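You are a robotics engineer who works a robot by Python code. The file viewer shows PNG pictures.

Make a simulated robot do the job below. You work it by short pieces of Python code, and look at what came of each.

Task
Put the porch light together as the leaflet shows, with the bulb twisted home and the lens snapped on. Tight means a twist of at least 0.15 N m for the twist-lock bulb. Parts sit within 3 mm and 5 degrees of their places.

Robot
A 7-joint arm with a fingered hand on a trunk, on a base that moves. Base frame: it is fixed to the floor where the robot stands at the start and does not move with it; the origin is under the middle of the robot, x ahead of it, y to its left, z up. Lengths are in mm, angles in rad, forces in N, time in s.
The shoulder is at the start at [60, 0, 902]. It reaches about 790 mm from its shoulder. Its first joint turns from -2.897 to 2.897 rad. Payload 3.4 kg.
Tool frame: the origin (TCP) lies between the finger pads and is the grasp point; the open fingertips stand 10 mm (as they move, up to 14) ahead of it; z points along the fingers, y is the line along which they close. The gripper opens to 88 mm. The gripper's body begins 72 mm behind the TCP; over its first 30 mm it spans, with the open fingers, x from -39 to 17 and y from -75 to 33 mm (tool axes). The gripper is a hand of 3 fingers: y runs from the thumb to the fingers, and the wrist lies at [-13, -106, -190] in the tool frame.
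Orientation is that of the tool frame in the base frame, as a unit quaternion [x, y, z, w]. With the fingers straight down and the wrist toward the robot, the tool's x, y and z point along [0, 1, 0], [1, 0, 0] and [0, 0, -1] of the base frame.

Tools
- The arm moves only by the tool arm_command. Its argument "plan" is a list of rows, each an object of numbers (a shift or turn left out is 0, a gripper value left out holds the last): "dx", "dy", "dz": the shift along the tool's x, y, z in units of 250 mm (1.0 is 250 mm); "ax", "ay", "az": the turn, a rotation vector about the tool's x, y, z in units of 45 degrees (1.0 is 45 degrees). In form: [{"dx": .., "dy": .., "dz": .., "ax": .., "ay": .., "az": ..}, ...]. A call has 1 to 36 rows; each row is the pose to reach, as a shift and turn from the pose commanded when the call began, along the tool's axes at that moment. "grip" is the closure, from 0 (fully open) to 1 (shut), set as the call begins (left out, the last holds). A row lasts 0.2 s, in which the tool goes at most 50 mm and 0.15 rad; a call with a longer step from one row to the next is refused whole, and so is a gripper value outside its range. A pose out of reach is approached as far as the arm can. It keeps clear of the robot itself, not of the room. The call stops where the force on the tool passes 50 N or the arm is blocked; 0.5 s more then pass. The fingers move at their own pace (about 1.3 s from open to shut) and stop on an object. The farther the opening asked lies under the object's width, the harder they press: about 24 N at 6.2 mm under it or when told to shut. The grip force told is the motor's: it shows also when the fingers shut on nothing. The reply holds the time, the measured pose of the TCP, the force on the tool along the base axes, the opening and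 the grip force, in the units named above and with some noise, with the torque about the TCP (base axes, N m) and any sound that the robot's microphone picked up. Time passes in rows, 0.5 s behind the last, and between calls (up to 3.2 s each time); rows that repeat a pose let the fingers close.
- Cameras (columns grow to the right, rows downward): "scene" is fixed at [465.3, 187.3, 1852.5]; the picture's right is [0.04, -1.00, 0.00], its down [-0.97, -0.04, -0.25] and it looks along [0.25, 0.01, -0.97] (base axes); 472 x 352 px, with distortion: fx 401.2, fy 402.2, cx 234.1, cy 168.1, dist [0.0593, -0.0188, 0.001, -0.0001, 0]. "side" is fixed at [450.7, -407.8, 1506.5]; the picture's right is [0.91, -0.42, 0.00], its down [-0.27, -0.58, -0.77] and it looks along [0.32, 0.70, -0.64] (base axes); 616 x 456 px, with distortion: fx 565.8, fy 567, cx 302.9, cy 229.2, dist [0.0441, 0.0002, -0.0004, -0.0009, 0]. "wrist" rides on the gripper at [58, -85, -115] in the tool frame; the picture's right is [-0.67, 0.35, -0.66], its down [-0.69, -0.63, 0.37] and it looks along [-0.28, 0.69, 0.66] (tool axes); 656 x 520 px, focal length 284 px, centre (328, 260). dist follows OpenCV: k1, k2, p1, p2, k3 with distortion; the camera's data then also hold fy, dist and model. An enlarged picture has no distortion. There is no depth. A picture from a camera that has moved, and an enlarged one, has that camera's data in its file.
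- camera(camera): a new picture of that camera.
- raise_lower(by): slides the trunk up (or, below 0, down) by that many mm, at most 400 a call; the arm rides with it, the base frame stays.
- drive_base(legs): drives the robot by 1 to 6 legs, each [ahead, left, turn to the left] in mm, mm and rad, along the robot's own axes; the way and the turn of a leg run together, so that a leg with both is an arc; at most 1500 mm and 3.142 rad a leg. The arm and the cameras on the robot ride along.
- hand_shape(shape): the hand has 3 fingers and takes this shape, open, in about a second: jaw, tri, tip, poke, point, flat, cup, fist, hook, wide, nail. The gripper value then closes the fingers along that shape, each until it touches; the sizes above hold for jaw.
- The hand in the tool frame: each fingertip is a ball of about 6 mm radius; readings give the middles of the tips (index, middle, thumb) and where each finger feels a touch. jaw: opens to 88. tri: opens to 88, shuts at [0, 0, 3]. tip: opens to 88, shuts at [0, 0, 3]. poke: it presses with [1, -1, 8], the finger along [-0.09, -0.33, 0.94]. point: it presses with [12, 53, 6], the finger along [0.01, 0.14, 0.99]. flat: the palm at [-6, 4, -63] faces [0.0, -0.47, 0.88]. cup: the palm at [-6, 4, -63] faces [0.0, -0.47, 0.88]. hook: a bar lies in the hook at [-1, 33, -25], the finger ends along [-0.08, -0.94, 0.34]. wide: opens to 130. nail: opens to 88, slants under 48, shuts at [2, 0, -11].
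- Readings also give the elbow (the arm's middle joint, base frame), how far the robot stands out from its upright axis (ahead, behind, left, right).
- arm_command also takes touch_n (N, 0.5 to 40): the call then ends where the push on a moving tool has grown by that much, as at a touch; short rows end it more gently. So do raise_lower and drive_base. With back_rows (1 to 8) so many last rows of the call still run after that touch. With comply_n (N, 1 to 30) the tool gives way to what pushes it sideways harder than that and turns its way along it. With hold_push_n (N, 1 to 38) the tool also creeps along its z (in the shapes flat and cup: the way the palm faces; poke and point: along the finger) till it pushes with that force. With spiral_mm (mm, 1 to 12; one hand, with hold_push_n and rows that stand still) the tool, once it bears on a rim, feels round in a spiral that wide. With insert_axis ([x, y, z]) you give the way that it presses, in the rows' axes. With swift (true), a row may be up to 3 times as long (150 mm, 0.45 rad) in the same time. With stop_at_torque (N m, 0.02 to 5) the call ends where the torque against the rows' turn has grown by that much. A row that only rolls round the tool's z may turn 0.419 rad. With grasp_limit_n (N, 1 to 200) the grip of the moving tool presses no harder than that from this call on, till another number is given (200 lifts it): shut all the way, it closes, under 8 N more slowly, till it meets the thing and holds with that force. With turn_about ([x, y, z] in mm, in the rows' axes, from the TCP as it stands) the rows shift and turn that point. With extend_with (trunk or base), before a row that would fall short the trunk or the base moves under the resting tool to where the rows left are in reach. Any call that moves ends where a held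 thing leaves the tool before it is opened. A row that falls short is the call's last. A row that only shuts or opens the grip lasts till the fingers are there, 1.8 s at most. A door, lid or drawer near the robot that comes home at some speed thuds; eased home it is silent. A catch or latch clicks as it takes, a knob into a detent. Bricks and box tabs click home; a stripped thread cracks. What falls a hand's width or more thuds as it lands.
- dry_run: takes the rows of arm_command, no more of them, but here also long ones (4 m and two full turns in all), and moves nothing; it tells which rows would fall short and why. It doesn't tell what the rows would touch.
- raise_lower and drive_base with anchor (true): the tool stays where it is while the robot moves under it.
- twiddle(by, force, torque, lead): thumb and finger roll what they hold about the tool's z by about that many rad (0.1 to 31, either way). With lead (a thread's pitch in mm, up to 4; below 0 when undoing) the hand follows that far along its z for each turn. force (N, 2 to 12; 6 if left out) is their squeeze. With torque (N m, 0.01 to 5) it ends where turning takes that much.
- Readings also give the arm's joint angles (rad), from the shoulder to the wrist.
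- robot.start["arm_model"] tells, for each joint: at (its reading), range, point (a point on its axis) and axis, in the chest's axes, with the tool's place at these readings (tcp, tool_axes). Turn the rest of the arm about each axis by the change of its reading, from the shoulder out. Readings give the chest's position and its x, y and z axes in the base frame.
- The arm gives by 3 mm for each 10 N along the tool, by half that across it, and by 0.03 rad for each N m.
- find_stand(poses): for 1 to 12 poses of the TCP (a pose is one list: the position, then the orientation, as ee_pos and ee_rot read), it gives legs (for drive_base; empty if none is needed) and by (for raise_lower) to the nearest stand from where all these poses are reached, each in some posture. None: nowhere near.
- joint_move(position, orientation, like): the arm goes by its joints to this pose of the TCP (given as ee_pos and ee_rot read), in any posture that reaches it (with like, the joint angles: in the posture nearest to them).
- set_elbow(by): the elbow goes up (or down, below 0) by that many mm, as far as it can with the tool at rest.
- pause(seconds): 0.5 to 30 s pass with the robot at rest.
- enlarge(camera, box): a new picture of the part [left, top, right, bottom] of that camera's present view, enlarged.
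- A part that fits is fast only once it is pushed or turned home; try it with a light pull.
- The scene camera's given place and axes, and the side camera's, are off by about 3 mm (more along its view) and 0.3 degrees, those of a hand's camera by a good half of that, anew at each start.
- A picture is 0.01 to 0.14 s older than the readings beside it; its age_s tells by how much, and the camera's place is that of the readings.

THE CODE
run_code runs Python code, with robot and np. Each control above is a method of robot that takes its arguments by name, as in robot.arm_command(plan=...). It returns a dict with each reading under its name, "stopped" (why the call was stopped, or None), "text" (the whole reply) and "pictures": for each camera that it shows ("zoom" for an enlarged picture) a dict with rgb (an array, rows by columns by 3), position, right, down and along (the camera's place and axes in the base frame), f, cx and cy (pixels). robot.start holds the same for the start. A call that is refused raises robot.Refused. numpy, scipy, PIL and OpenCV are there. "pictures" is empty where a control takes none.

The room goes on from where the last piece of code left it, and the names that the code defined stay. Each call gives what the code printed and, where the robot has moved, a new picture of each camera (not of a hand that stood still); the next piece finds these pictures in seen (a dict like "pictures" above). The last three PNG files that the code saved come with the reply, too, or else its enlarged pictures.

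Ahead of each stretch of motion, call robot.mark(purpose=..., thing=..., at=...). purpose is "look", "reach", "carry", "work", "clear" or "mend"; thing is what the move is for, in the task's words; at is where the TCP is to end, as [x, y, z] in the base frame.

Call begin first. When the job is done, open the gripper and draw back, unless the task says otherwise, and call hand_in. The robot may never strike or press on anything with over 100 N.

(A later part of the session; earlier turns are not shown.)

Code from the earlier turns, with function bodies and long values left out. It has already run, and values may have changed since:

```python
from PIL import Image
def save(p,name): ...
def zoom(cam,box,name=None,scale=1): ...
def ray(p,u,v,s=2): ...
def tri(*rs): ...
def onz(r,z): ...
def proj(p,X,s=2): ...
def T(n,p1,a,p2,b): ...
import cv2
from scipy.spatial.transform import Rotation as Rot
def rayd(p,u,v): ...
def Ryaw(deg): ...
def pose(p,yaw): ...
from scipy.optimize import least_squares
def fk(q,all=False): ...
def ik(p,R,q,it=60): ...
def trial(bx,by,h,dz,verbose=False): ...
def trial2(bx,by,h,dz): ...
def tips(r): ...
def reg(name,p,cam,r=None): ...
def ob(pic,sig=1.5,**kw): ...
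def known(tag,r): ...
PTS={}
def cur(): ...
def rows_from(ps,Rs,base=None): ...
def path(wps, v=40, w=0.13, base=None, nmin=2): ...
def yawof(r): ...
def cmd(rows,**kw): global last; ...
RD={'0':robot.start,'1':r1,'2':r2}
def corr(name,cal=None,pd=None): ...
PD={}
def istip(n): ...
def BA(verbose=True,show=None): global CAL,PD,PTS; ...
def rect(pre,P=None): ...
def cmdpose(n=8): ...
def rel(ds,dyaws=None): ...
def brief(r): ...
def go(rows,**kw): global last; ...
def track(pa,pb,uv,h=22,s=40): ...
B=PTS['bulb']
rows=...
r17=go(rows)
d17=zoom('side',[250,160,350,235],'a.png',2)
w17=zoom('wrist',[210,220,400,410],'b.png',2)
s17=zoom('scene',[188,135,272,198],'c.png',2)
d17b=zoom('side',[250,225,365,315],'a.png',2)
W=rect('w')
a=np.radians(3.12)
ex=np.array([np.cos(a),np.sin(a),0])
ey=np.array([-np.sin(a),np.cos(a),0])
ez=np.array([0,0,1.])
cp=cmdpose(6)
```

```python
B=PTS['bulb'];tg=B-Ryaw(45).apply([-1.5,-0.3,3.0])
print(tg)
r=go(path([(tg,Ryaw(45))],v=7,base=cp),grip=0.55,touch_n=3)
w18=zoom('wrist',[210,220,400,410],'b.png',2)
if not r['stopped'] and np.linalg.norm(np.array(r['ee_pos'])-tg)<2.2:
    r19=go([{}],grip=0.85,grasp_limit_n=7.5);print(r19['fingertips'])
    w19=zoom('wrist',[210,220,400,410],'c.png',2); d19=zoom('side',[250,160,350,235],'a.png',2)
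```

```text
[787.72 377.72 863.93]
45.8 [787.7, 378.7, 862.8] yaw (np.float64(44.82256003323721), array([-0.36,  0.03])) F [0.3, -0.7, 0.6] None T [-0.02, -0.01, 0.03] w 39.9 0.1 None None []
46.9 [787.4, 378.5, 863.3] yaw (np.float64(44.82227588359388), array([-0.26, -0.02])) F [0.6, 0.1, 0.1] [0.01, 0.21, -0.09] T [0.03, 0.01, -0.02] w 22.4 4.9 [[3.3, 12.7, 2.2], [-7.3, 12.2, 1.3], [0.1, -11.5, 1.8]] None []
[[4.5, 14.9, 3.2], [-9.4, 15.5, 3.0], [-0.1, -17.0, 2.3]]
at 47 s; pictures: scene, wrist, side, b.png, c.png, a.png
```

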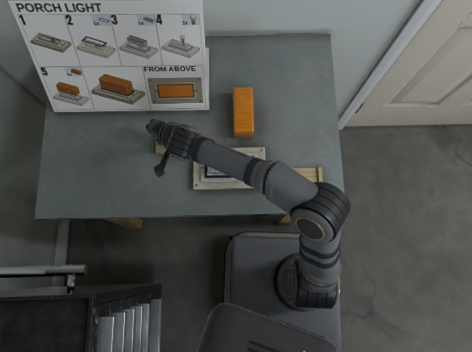

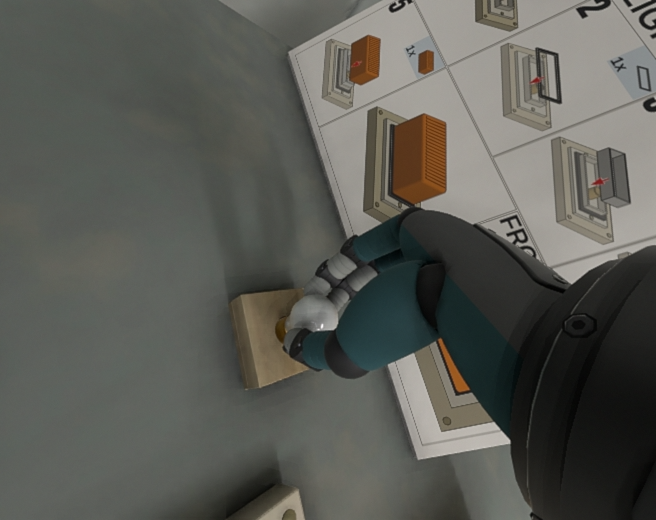

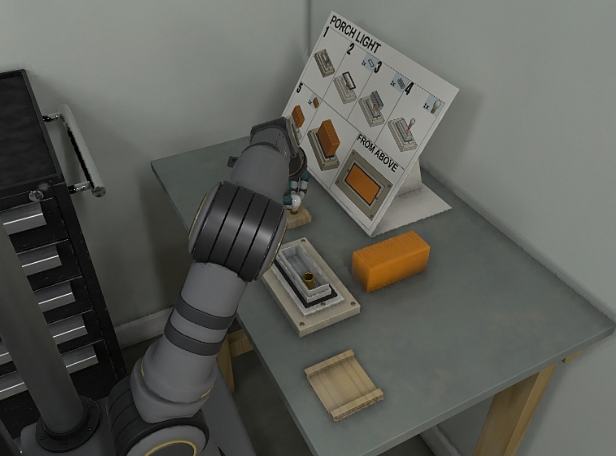

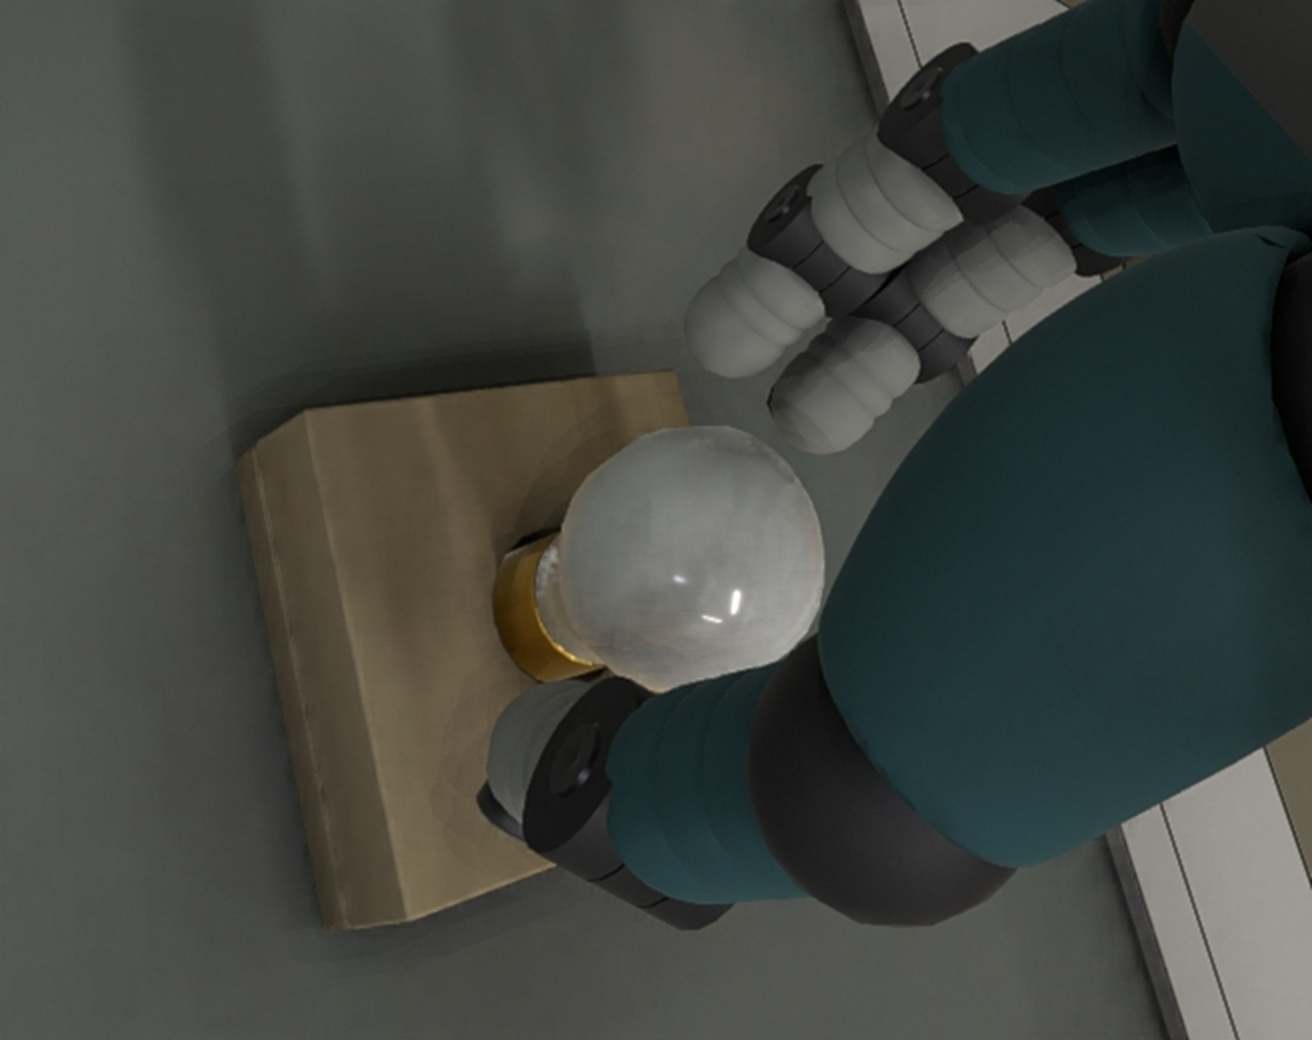

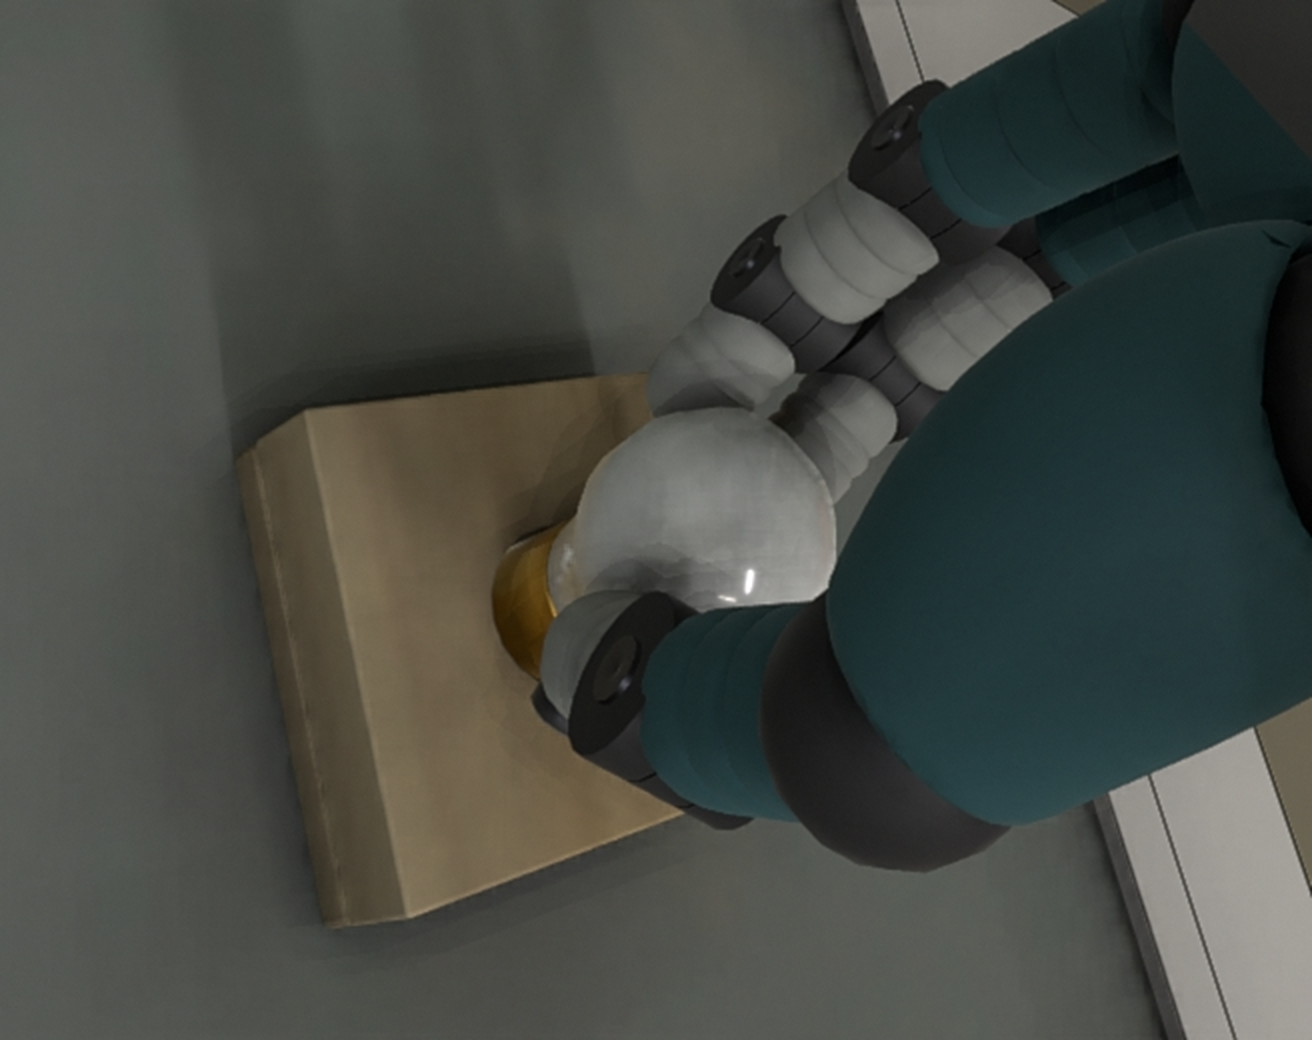

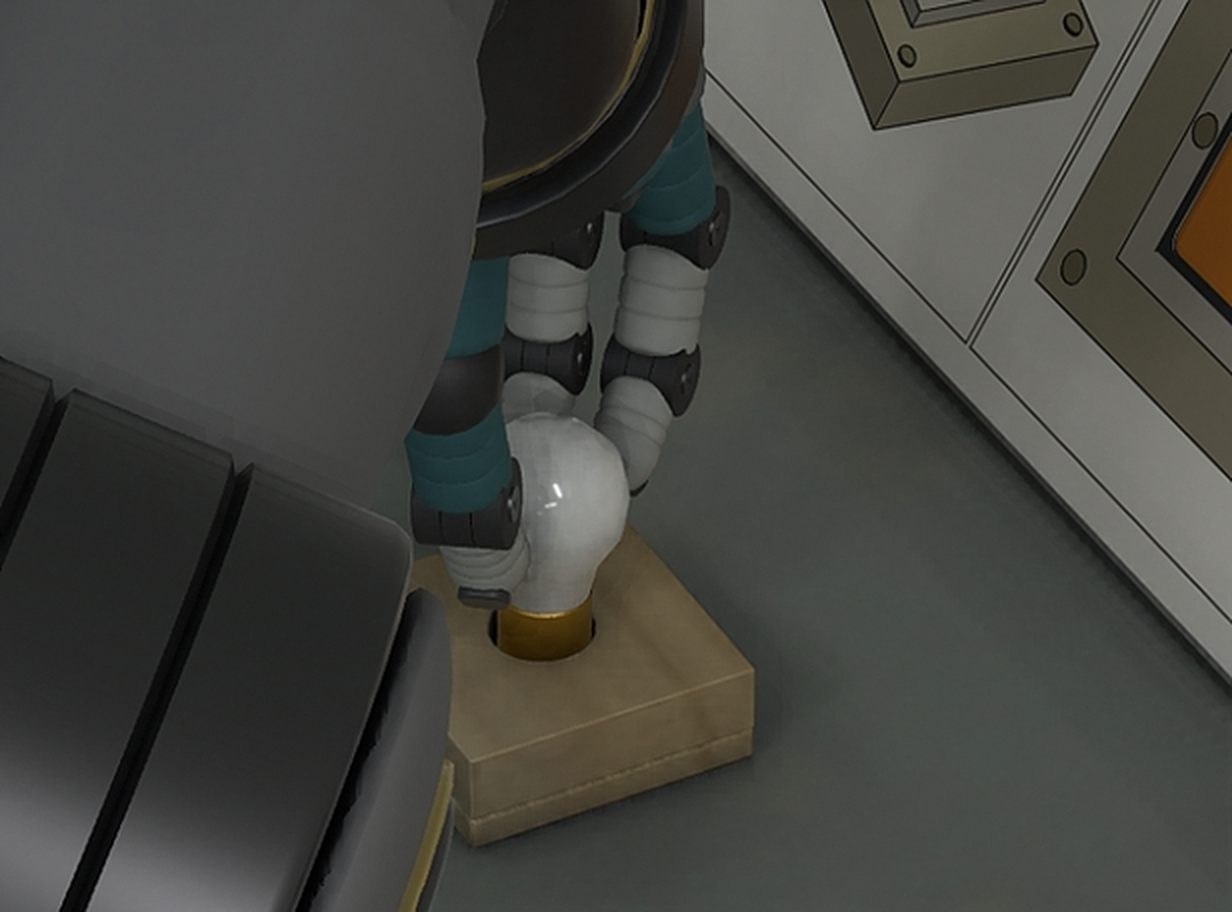

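```python
RD['19']=r19;reg('d19',d19,'side');reg('w19',w19,'wrist','19')
RD['18']=r;reg('w18',w18,'wrist','18')
ob('w19',3,kNL=(305,409),kNR=(409,917),c19=(706,539));ob('d19',2,c19=(549,494))
ob('w18',3,kNL=(305,409),kNR=(409,917),kFL=(674,369),bulb=(692,558))
BA(show='bc')
def intool(X,tag): r=RD[tag];return Rot.from_quat(r['ee_rot']).inv().apply(X-PD[tag][:3]-np.array(r['ee_pos']))
print(intool(PTS['c19'],'19'),intool(PTS['bulb'],'19'))
print('block centre',(PTS['kFL']+PTS['kNR'])/2,(PTS['kFR']+PTS['kNL'])/2)
```

```text
{'scene': array([ 0.09,  0.46, -4.86,  0.62,  6.05,  2.8 ]), 'side': array([ 0.25, -1.13, -5.14, -0.08, -1.82, -0.03]), 'wrist': array([-0.89, -0.7 , -1.14, -0.02,  1.98,  2.69])}
{'0': array([-0.4 , -0.33, -0.21,  1.71, -2.71,  1.18]), '1': array([ 0.66, -0.59,  0.15, -1.32,  1.15,  0.09]), '2': array([-0.78, -0.69, -0.41, -0.43, -0.91, -2.24]), '4': array([ 0.92,  0.26, -0.59,  0.24, -0.28, -1.08]), '5': array([-0.95, -0.64, -0.65, -0.08,  0.2 , -0.36]), '3': array([-0.05,  0.59,  0.03, -0.16, -0.21,  0.09]), '8': array([-0.02,  0.47, -0.28,  0.82,  0.74, -0.4 ]), '9': array([ 0.46,  0.76, -0.46, -0.15,  0.34,  1.21]), '10': array([0.51, 0.58, 0.48, 0.08, 0.02, 0.29]), '13': array([ 0.22, -0.64,  0.36, -0.71,  0.03, -0.55]), '14': array([-1.49,  0.21, -0.42, -0.44,  0.14, -0.47]), '17': array([-0.16, -0.75,  0.51, -0.49,  1.23,  0.15]), '19': array([ 0.5 ,  0.46,  0.47, -0.1 , -0.01,  0.16]), '18': array([ 0.41,  0.33,  0.61, -0.26, -0.03,  0.12])}
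bulb [788.39 376.27 860.72] [0.47 0.47 0.6 ]
c19 [790.42 377.66 861.28] [0.61 0.61 0.77]
res s_base wNL [-0.39  2.96]
res w_base1 sR [ 0.2  -3.63]
res d_hand2 i2 [10.45 -3.26]
res w2a m2 [11.21  0.24]
res w2a i2 [19.61 -0.49]
res w4 sR [-0.74 -4.99]
res w17 m17 [-0.51 20.66]
res d17 i17 [-6.63  2.07]
res d17 t17 [-8.36  6.41]
[-2.71  0.88  2.49] [-2.27 -1.54  3.05]
block centre [788.36 376.1  837.11] [788.51 376.32 836.55]
at 47 s; pictures: none, as the robot has not moved
```

```python
K=PTS['sock'];print(K)
cp=cmdpose(5);p0=cp[0]
tg=np.array([K[0],K[1],906])-Ryaw(50).apply([-2.4,-0.5,0])
rows=rel([(0.3,0.3,3),(0.5,0.5,8),(0.5,0.5,15)])
b2=(p0+[0.5,0.5,15],cp[1])
pts_=path([((p0[0]-3,p0[1]-10,912),Ryaw(45)),((742,230,928),Ryaw(49)),((tg[0],tg[1],917),Ryaw(50)),(tg,Ryaw(50))],v=32,base=b2)
def abs_of(rows,base):
    p,R=base;return [p+R.apply(np.array([q['dx'],q['dy'],q['dz']])*250) for q in rows],[R*Rot.from_rotvec(np.array([q['ax'],q['ay'],q['az']])*np.pi/4) for q in rows]
P_,R_=abs_of(pts_,b2);rows+=rows_from(P_,R_,cp)
print(np.array(P_))
robot.mark(purpose='carry',thing='bulb',at=[729,183,885])
r20=go(rows);print(r20['fingertips'],r20['joint angles'])
d20=zoom('side',[270,225,350,300],'a.png',2); w20=zoom('wrist',[210,220,400,410],'b.png',2); s20=zoom('scene',[205,138,265,183],'c.png',2)
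```

```text
[728.41 182.61 861.25]
commanded [787.05 378.47 864.08] measured [787.4, 378.5, 863.3] rot diff deg [-0.33 -0.2   0.69]
[[786.78 376.75 891.11]
 [784.08 368.58 911.94]
 [778.7  351.23 917.92]
 [770.91 325.23 922.42]
 [761.69 294.27 925.53]
 [751.97 262.04 927.35]
 [742.71 232.24 928.  ]
 [731.94 199.53 924.68]
 [726.89 184.54 916.41]
 [726.89 184.54 906.  ]]
50.4 [725.2, 183.0, 904.4] yaw (np.float64(50.22952304331687), array([0.08, 0.22])) F [0.5, -1.2, -0.1] None T [0.02, -0.01, 0.02] w 19.0 7.6 [[3.0, 10.7, 2.6], [-6.9, 11.5, 2.8], [0.3, -12.2, 2.0]] None []
[[5.5, 13.9, 3.1], [-9.4, 15.5, 3.0], [-0.1, -17.0, 2.3]] [1.532, 0.737, 2.276, 2.267, -0.63, 0.784, 0.145]
at 50 s; pictures: scene, wrist, side, a.png, b.png, c.png
```

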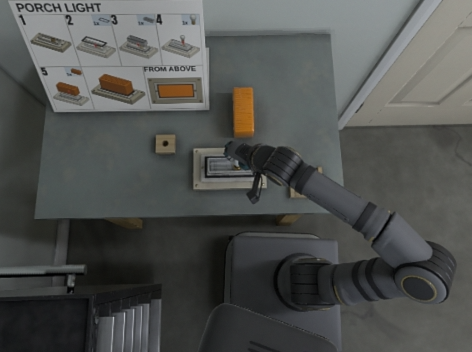

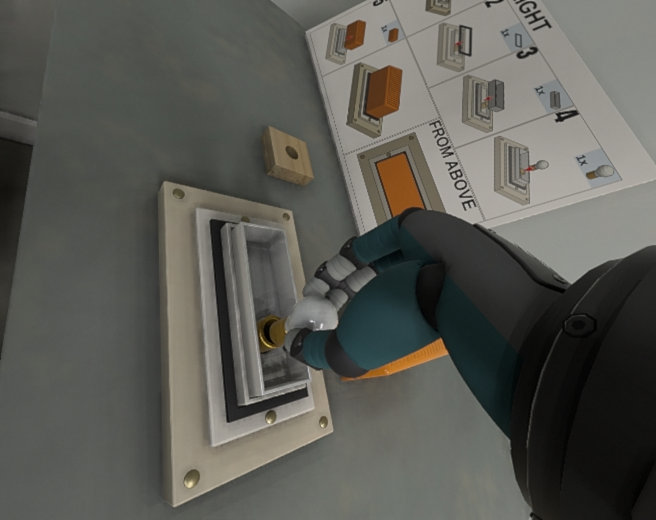

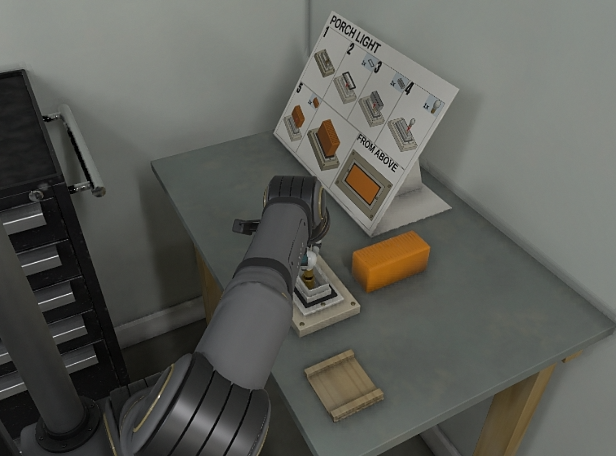

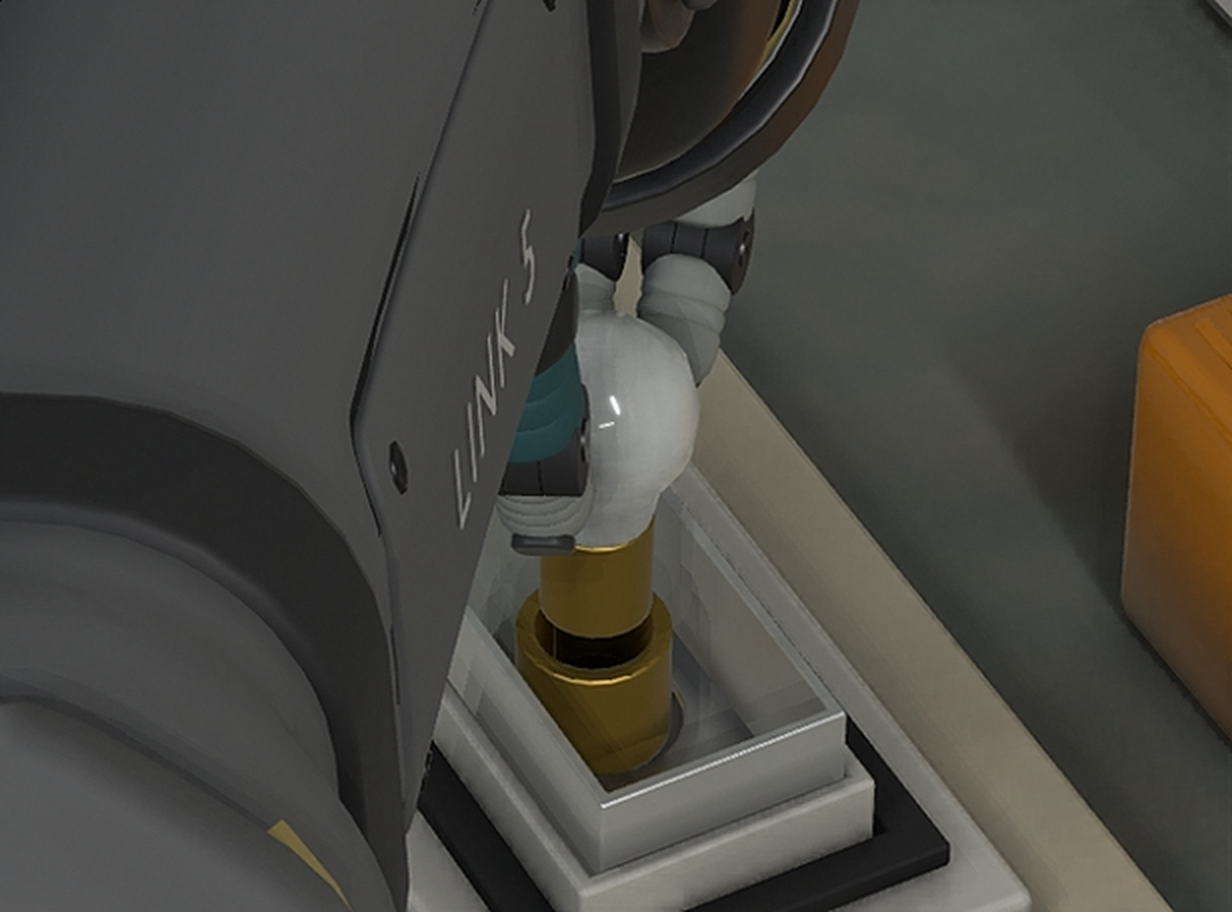

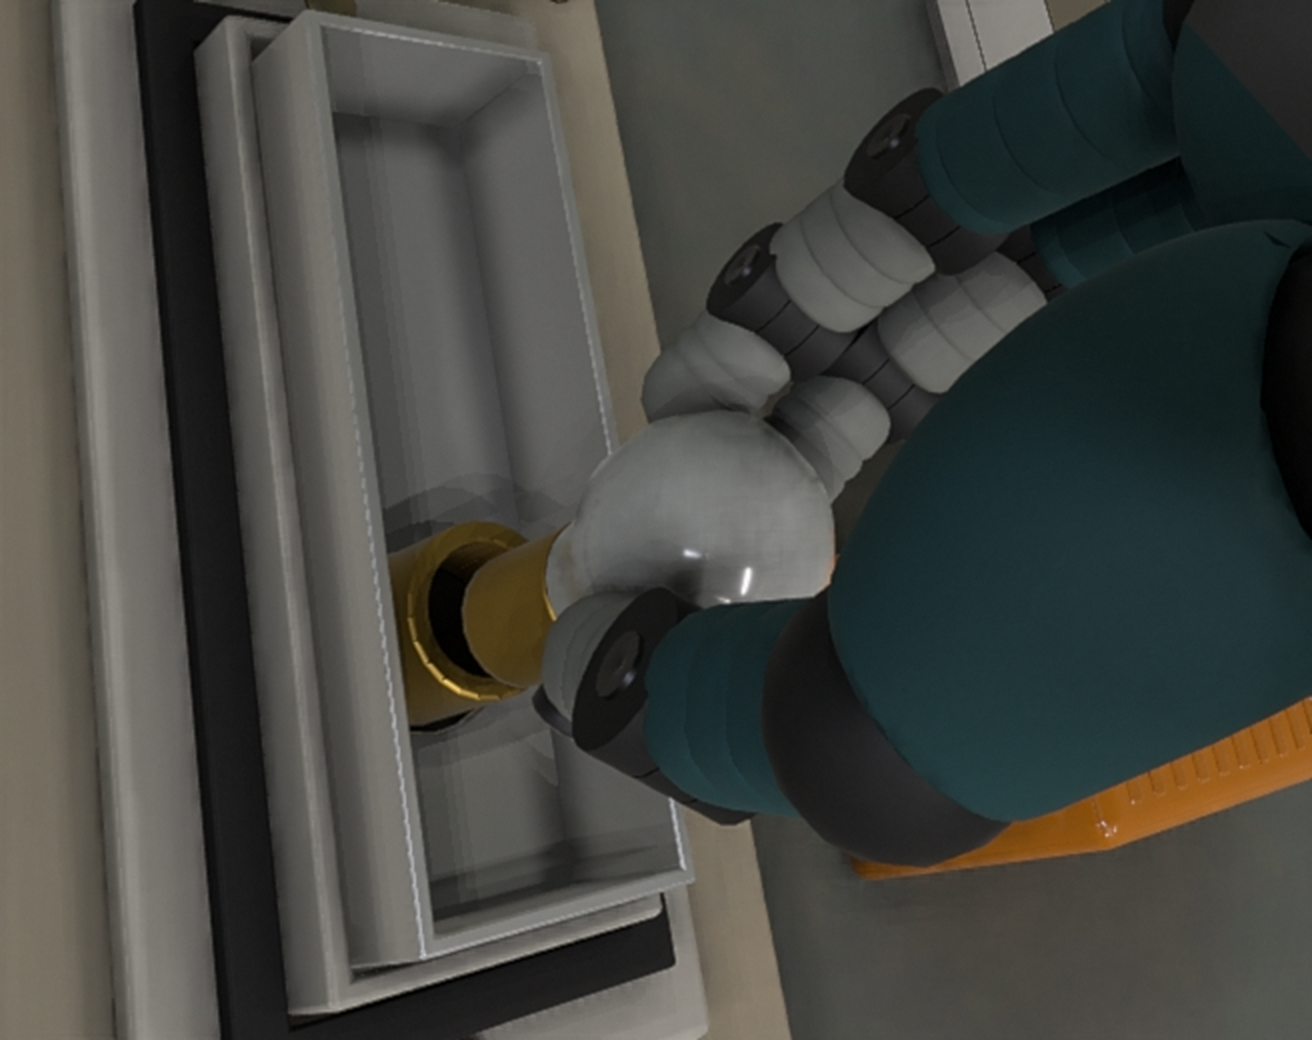

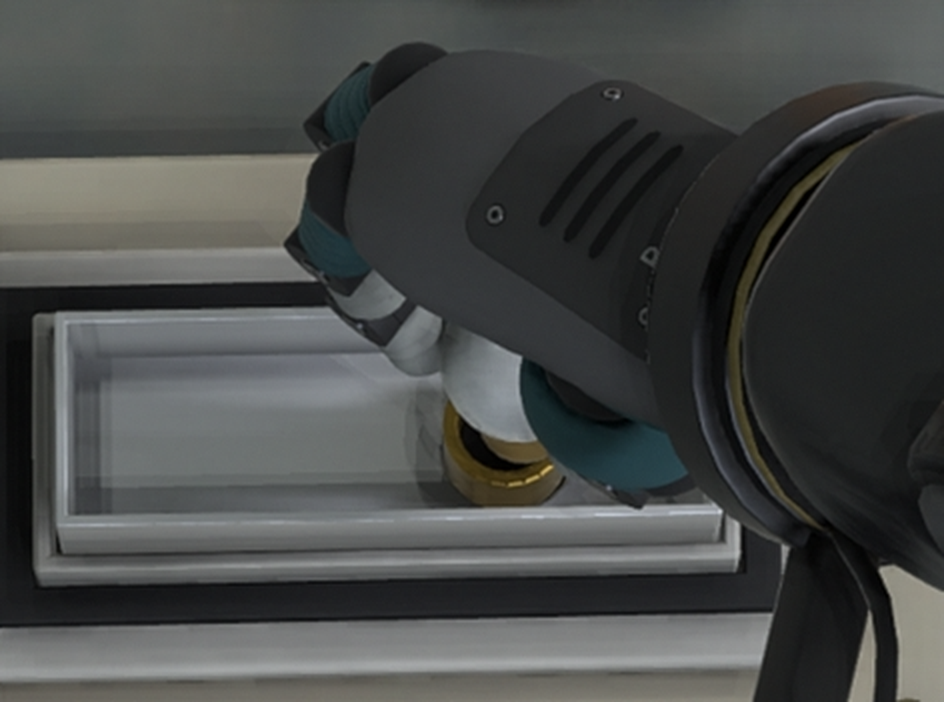

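```python
RD['20']=r20;reg('d20',d20,'side');reg('w20',w20,'wrist','20');reg('s20',s20,'scene')
ob('d17b',xFL=(516,190),xNL=(326,256),xNR=(631,671),xFR=(833,593));ob('s17',xNL=(231,403))
ob('s20',xFL=(55,312),xNL=(56,521));ob('d20',xNR=(603,805),xFR=(845,713),wNR=(581,890))
ob('w20',3,xFL=(546,55),xNL=(307,10),xNR=(423,958),xFR=(693,881),wNR=(333,1010),c20=(704,541))
ob('d20',2.5,c20=(599,411))
BA(show='cx');print('bulb centre in tool',intool(PTS['c20'],'20'))
def circfit(obs,c0,r,free_r=False):
    def f(x):
        c=x[:3];rr=x[3] if free_r else r;e=[]
        for pic,uvs in obs:
            C=corr(pic);th=np.linspace(0,2*np.pi,720)
            cur_=np.array([proj(C,c+rr*np.array([np.cos(t),np.sin(t),0])) for t in th[::4]])
            cc=proj(C,c)
            for uv in uvs:
                d=np.linalg.norm(cur_-uv,axis=1);i=d.argmin();tn=cur_[(i+1)%len(cur_)]-cur_[i-1];nn=np.array([tn[1],-tn[0]])/np.linalg.norm(tn)
                e.append(nn@(np.array(uv)-cur_[i]))
        return np.array(e)
    s=least_squares(f,np.r_[c0,r] if free_r else np.array(c0,float),diff_step=1e-5);print(s.x,'rms',np.sqrt(np.mean(s.fun**2)).round(2));return s.x
K=PTS['sock']
cap=circfit([('d20',[(541,600),(560,626),(595,637),(630,627),(651,600)]),('w20',[(463,612),(473,578),(474,655),(500,681)]),('s20',[(484,440),(500,457),(523,464)])],K+[0,0,5],7.3,True)
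ski=circfit([('d20',[(536,625),(594,668),(652,625)]),('w20',[(428,600),(445,559),(475,541),(437,642),(462,670)]),('s20',[(458,425),(470,455),(500,471),(530,466)])],K,7.8,True)
sko=circfit([('d20',[(517,627),(671,625),(594,683)]),('w20',[(408,600),(428,548),(475,522),(420,660),(470,699)]),('s20',[(443,430),(470,476),(505,487)])],K,10.5,True)
ax=PTS['c20']-cap[:3];print('axis',ax,np.degrees(ax[:2]/ax[2]),'cap in tool',intool(cap[:3],'20'))
def overlay(pic,circs,name,crop=None):
    C=corr(pic);im=cv2.resize(np.asarray(C['rgb']).astype('uint8'),None,fx=2,fy=2,interpolation=cv2.INTER_CUBIC).copy()
    for c,rr,col in circs:
        for t in np.linspace(0,2*np.pi,48):
            u=proj(C,c[:3]+rr*np.array([np.cos(t),np.sin(t),0]));cv2.circle(im,(int(round(u[0])),int(round(u[1]))),1,col,-1)
    I=Image.fromarray(im)
    if crop: I=I.crop(crop);I=I.resize((I.width*2,I.height*2),Image.LANCZOS)
    I.save(name)
cs=[(cap,cap[3],(255,0,0)),(ski,ski[3],(0,255,0)),(sko,sko[3],(0,255,255))]
overlay('d20',cs,'a.png',(470,480,730,740));overlay('w20',cs,'b.png',(370,480,630,740));overlay('s20',cs,'c.png',(400,330,620,530))
```

```text
{'scene': array([ 0.09,  0.62, -5.01,  0.75,  6.09,  2.72]), 'side': array([ 0.48, -1.15, -5.18, -0.06, -2.01,  0.12]), 'wrist': array([-0.93, -0.69, -1.13, -0.  ,  2.14,  2.66])}
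{'0': array([-0.4 , -0.35, -0.14,  1.68, -2.63,  1.18]), '1': array([ 0.64, -0.62,  0.21, -1.36,  1.22,  0.1 ]), '2': array([-0.79, -0.74, -0.29, -0.4 , -0.89, -2.22]), '4': array([ 0.91,  0.22, -0.48,  0.26, -0.27, -1.02]), '5': array([-0.95, -0.69, -0.56, -0.09,  0.21, -0.36]), '3': array([-0.03,  0.54,  0.07, -0.15, -0.23,  0.07]), '8': array([-0.03,  0.41, -0.17,  0.77,  0.91, -0.37]), '9': array([ 0.47,  0.72, -0.42, -0.15,  0.33,  1.15]), '10': array([0.53, 0.54, 0.53, 0.08, 0.02, 0.27]), '13': array([ 0.18, -0.7 ,  0.49, -0.76,  0.06, -0.53]), '14': array([-1.52,  0.15, -0.28, -0.49,  0.17, -0.45]), '17': array([-0.16, -0.78,  0.57, -0.5 ,  1.24,  0.16]), '19': array([ 0.51,  0.43,  0.53, -0.1 , -0.  ,  0.17]), '18': array([ 0.42,  0.29,  0.66, -0.26, -0.03,  0.14]), '20': array([ 0.01,  0.58, -1.28,  0.19, -0.27, -0.11])}
c19 [790.42 377.63 861.34] [0.61 0.61 0.77]
c20 [728.73 181.5  901.38] [0.58 0.6  0.8 ]
xFL [743.54 257.43 866.46] [0.44 0.45 0.64]
xFR [749.44 149.54 866.5 ] [0.46 0.55 0.69]
xNL [708.23 255.58 866.45] [0.45 0.43 0.65]
xNR [713.72 147.67 866.43] [0.44 0.53 0.67]
res s_base wNL [-0.37  2.79]
res w_base1 sR [ 0.22 -3.65]
res d_hand2 i2 [10.33 -3.37]
res w2a m2 [11.29  0.24]
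res w2a i2 [19.69 -0.49]
res w4 sR [-0.68 -4.93]
res w17 m17 [-0.41 20.67]
res d17 i17 [-6.67  2.17]
res d17 t17 [-8.42  6.54]
res d17b xNL [ 2.8  -1.24]
res s17 xNL [-0.6   3.49]
bulb centre in tool [-4.05  0.65  1.74]
[727.68 180.21 869.21   7.4 ] rms 1.04
[728.74 182.95 861.06   7.91] rms 1.21
[728.74 182.87 860.72  10.4 ] rms 1.08
axis [ 1.06  1.29 32.17] [1.88 2.3 ] cap in tool [-4.1  -1.14 33.9 ]
at 50 s; pictures: a.png, b.png, c.png
```

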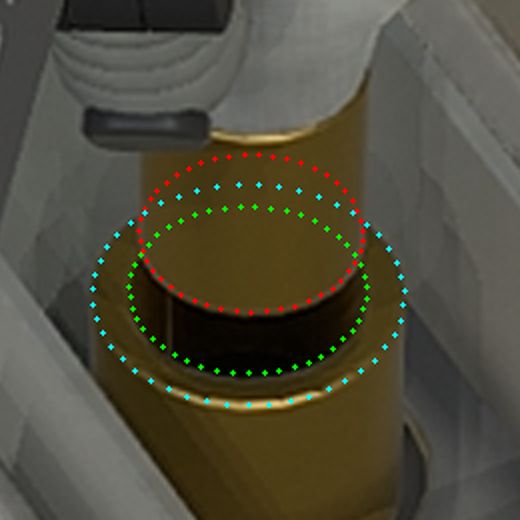

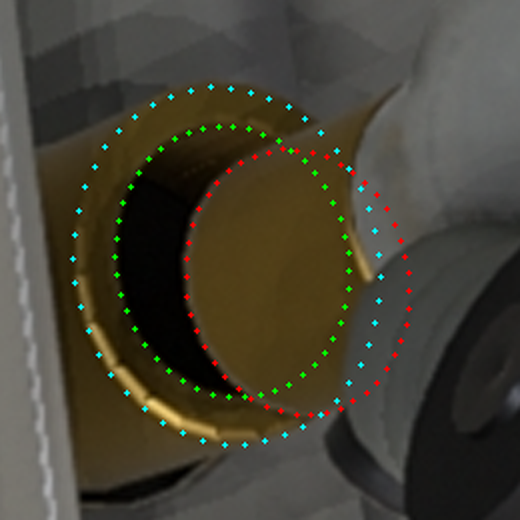

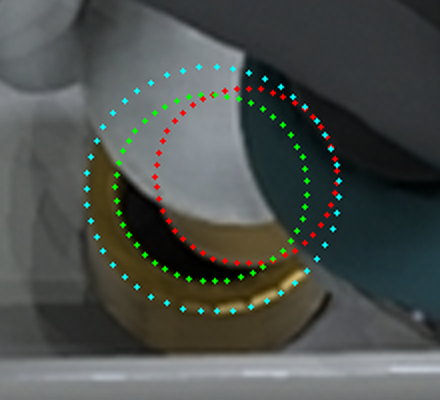

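```python
p0,R0=cur();ptrue=p0+PD['20'][:3]
axn=ax/np.linalg.norm(ax);rv=np.cross(axn,[0,0,1])*0.9
goal=np.array([728.74,182.9,864.0])
ps=[];Rs=[]
for f in (0.3,0.7,1.0,1.0):
    Rr=Rot.from_rotvec(rv*f);c=cap[:3]+(goal-cap[:3])*f
    ps.append(c+Rr.apply(ptrue-cap[:3])-PD['20'][:3]);Rs.append(Rr*R0)
r21=go(rows_from(ps[:3],Rs[:3]),grip=0.92,grasp_limit_n=12,touch_n=2.5);print(r21['fingertips'])
d21=zoom('side',[270,225,350,300],'a.png',2); w21=zoom('wrist',[210,220,400,410],'b.png',2); s21=zoom('scene',[205,138,265,183],'c.png',2)
```

```text
51.5 [726.6, 184.5, 899.2] yaw (np.float64(50.11471140690783), array([1.4 , 2.17])) F [0.0, 1.0, -0.3] None T [-0.01, 0.0, 0.01] w 17.8 12.3 [[3.9, 11.3, 3.2], [-6.8, 11.9, 2.8], [0.2, -12.4, 2.1]] None []
[[5.5, 13.9, 3.1], [-8.9, 14.6, 3.3], [2.1, -15.6, 1.3]]
at 51 s; pictures: scene, wrist, side, a.png, b.png, c.png
```

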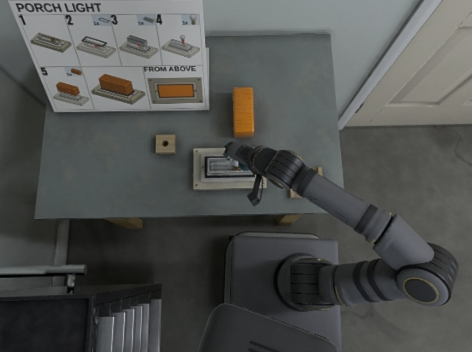

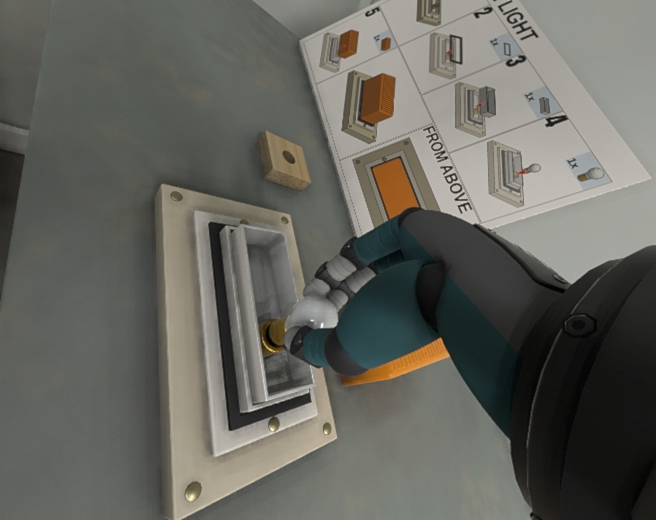

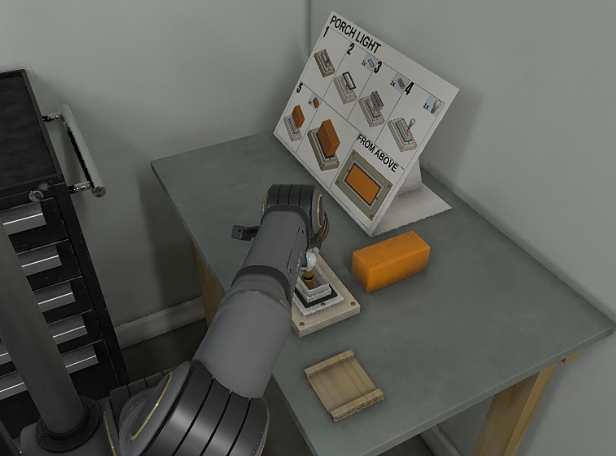

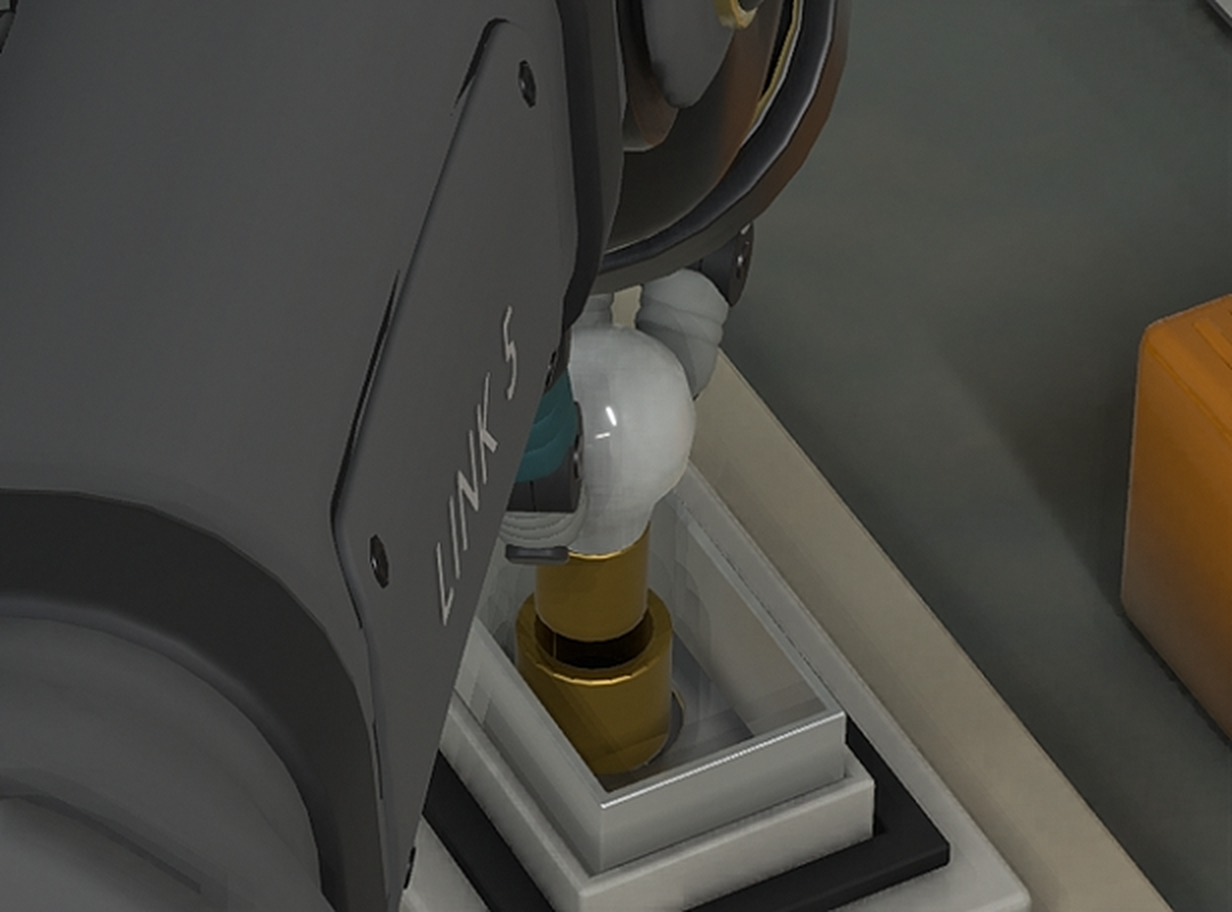

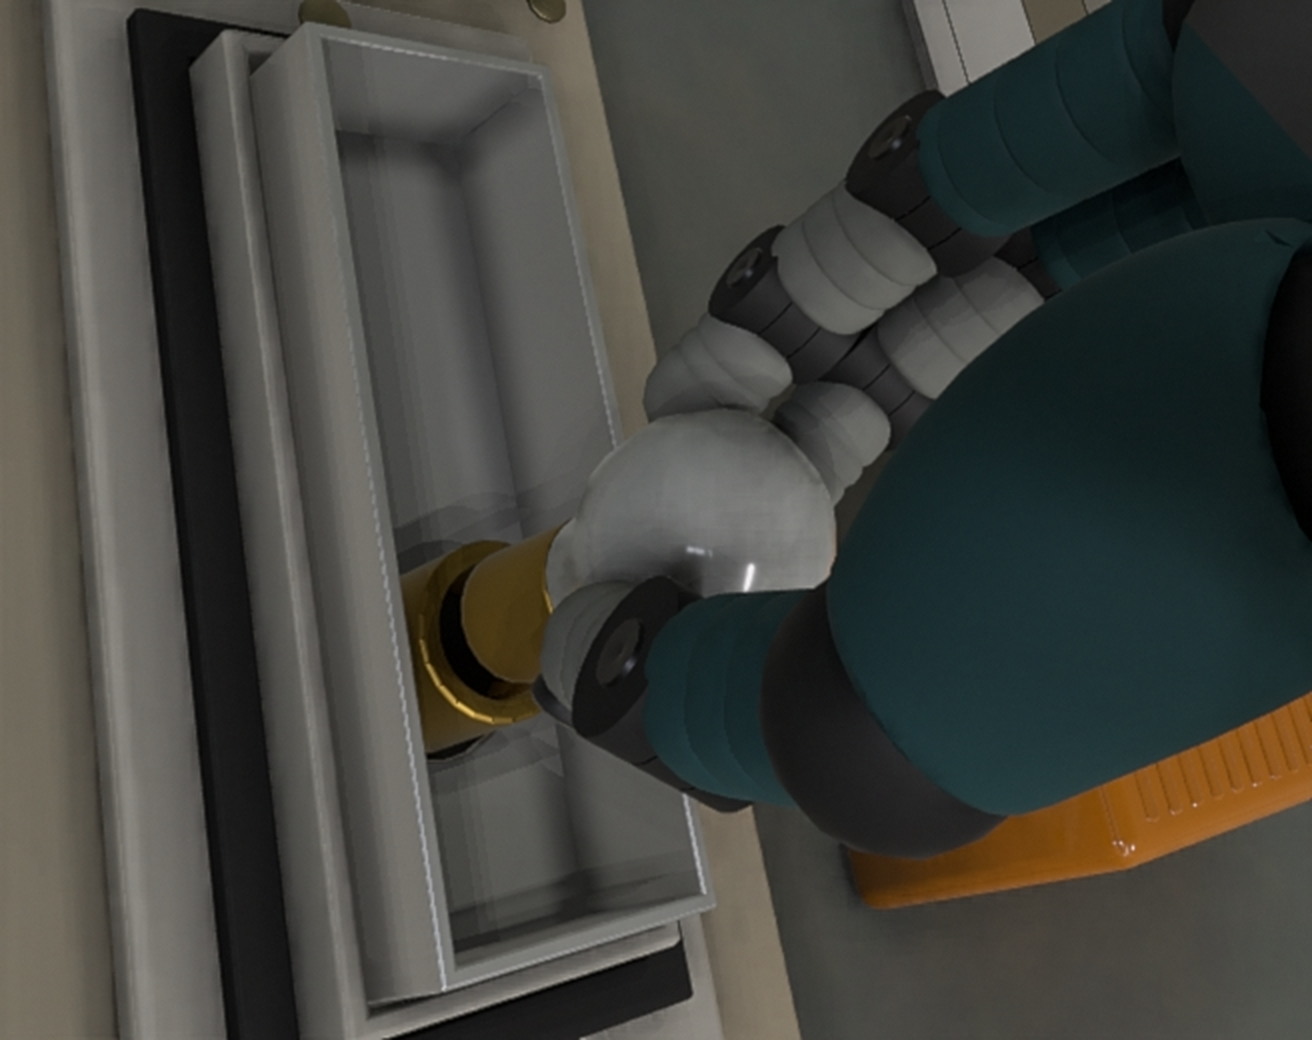

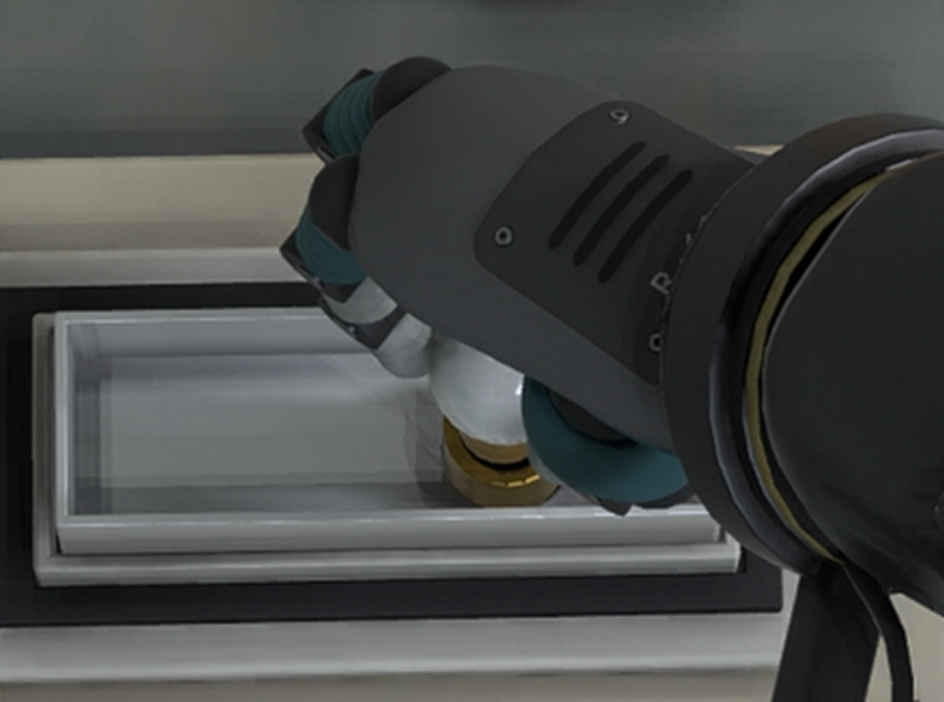

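```python
RD['21']=r21;reg('d21',d21,'side');reg('w21',w21,'wrist','21');reg('s21',s21,'scene')
ob('w21',3,xFL=(545,68),xNL=(305,22),xNR=(444,990),xFR=(715,907),sFL=(547,5),c21=(706,538))
ob('d21',2.5,c21=(595,425))
BA(verbose=False);print('bulb centre in tool',intool(PTS['c21'],'21'),PTS['c21'])
cap=circfit([('d21',[(536,603),(555,629),(590,641),(625,631),(646,603)]),('w21',[(461,610),(472,575),(472,652),(498,677)]),('s21',[(462,438),(476,455),(500,464),(525,457)])],K+[0,0,4],7.4)
ski=circfit([('d21',[(536,625),(594,668),(652,625)]),('w21',[(440,618),(455,580),(450,662),(474,690)]),('s21',[(470,455),(500,471),(530,466)])],K,7.9)
ax=PTS['c21']-cap[:3];print('axis',ax,np.degrees(ax[:2]/ax[2]),'cap in tool',intool(cap[:3],'21'),'offset',ski-cap)
cs=[(cap,7.4,(255,0,0)),(ski,7.9,(0,255,0)),(ski,10.4,(0,255,255))]
overlay('d21',cs,'a.png',(470,480,730,740));overlay('w21',cs,'b.png',(370,480,630,740));overlay('s21',cs,'c.png',(400,330,620,530))
```

```text
bulb centre in tool [-3.09 -0.53  2.75] [729.21 183.48 897.21]
[728.47 183.33 865.19] rms 0.93
[728.73 182.81 861.07] rms 1.26
axis [ 0.75  0.16 32.02] [1.33 0.28] cap in tool [-2.8  -2.56 34.71] offset [ 0.26 -0.52 -4.12]
at 51 s; pictures: a.png, b.png, c.png
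```

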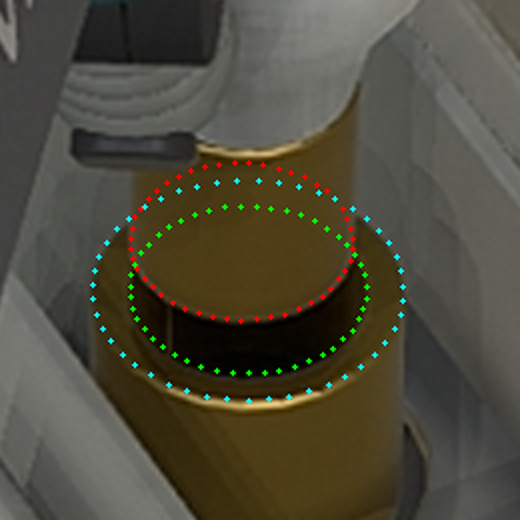

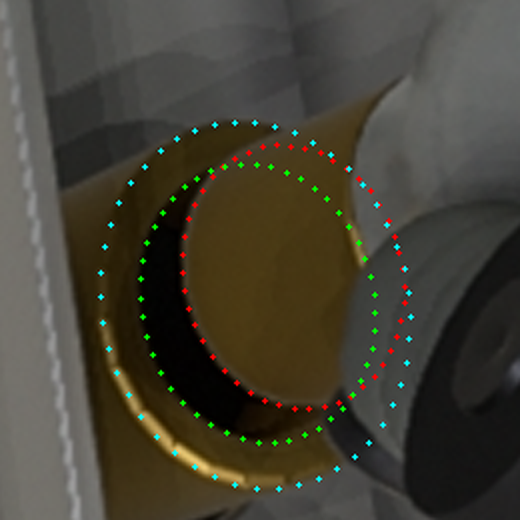

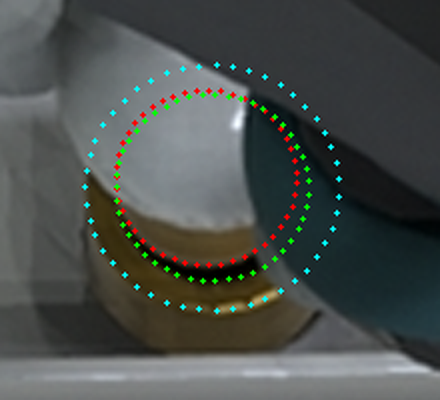

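```python
zs=[1.5,3,4.5,6,8,10,12,14,16,18,20,21.5]
r22=go(rel([(0.2,-0.45,-z) for z in zs]),touch_n=4);print(r22['text'])
d22=zoom('side',[270,225,350,300],'a.png',2); w22=zoom('wrist',[210,220,400,410],'b.png',2)
```

```text
53.1 [726.1, 183.3, 896.1] yaw (np.float64(50.11908351805295), array([1.43, 1.92])) F [-0.9, -0.4, -0.4] None T [-0.05, 0.03, 0.01] w 17.8 11.2 [[3.3, 11.1, 2.9], [-7.2, 11.5, 3.3], [0.1, -12.0, 2.3]] stopped in row 6: the force on the tool changed by as much as was asked; the commanded pose now lies on the row's line, as far along as the tool got []
time_s: 53.1
ee_pos: [726.1, 183.3, 896.1]
ee_rot: [0.341, 0.94, 0.02, 0.006]
force: [-0.9, -0.4, -0.4]
ft_torque: [-0.05, 0.03, 0.01]
grip_width: 17.8
finger_force: 11.2
shape: jaw
fingertips: [[5.5, 13.9, 3.1], [-9.0, 15.0, 4.3], [-0.3, -15.9, 1.7]]
touch: [[3.3, 11.1, 2.9], [-7.2, 11.5, 3.3], [0.1, -12.0, 2.3]]
joint angles: [1.55, 0.749, 2.262, 2.314, -0.658, 0.71, 0.157]
elbow: [475.8, -161.4, 1105.8]
joints allow a turn about the tool's z of: [3.665, -3.142]
trunk travel left (down, up): [-375.0, 215.0]
robot x, y, heading: [388.6, 2.4, 0.004]
stands out: [383.0, 245.0, 240.0, 237.0]
chest position: [387.0, 1.9, 901.2]
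chest axes: [[1.0, 0.0015, 0.0006], [-0.0015, 1.0, -0.0003], [-0.0006, 0.0003, 1.0]]
stopped in row 6: the force on the tool changed by as much as was asked; the commanded pose now lies on the row's line, as far along as the tool got
at 53 s; pictures: scene, wrist, side, a.png, b.png
```

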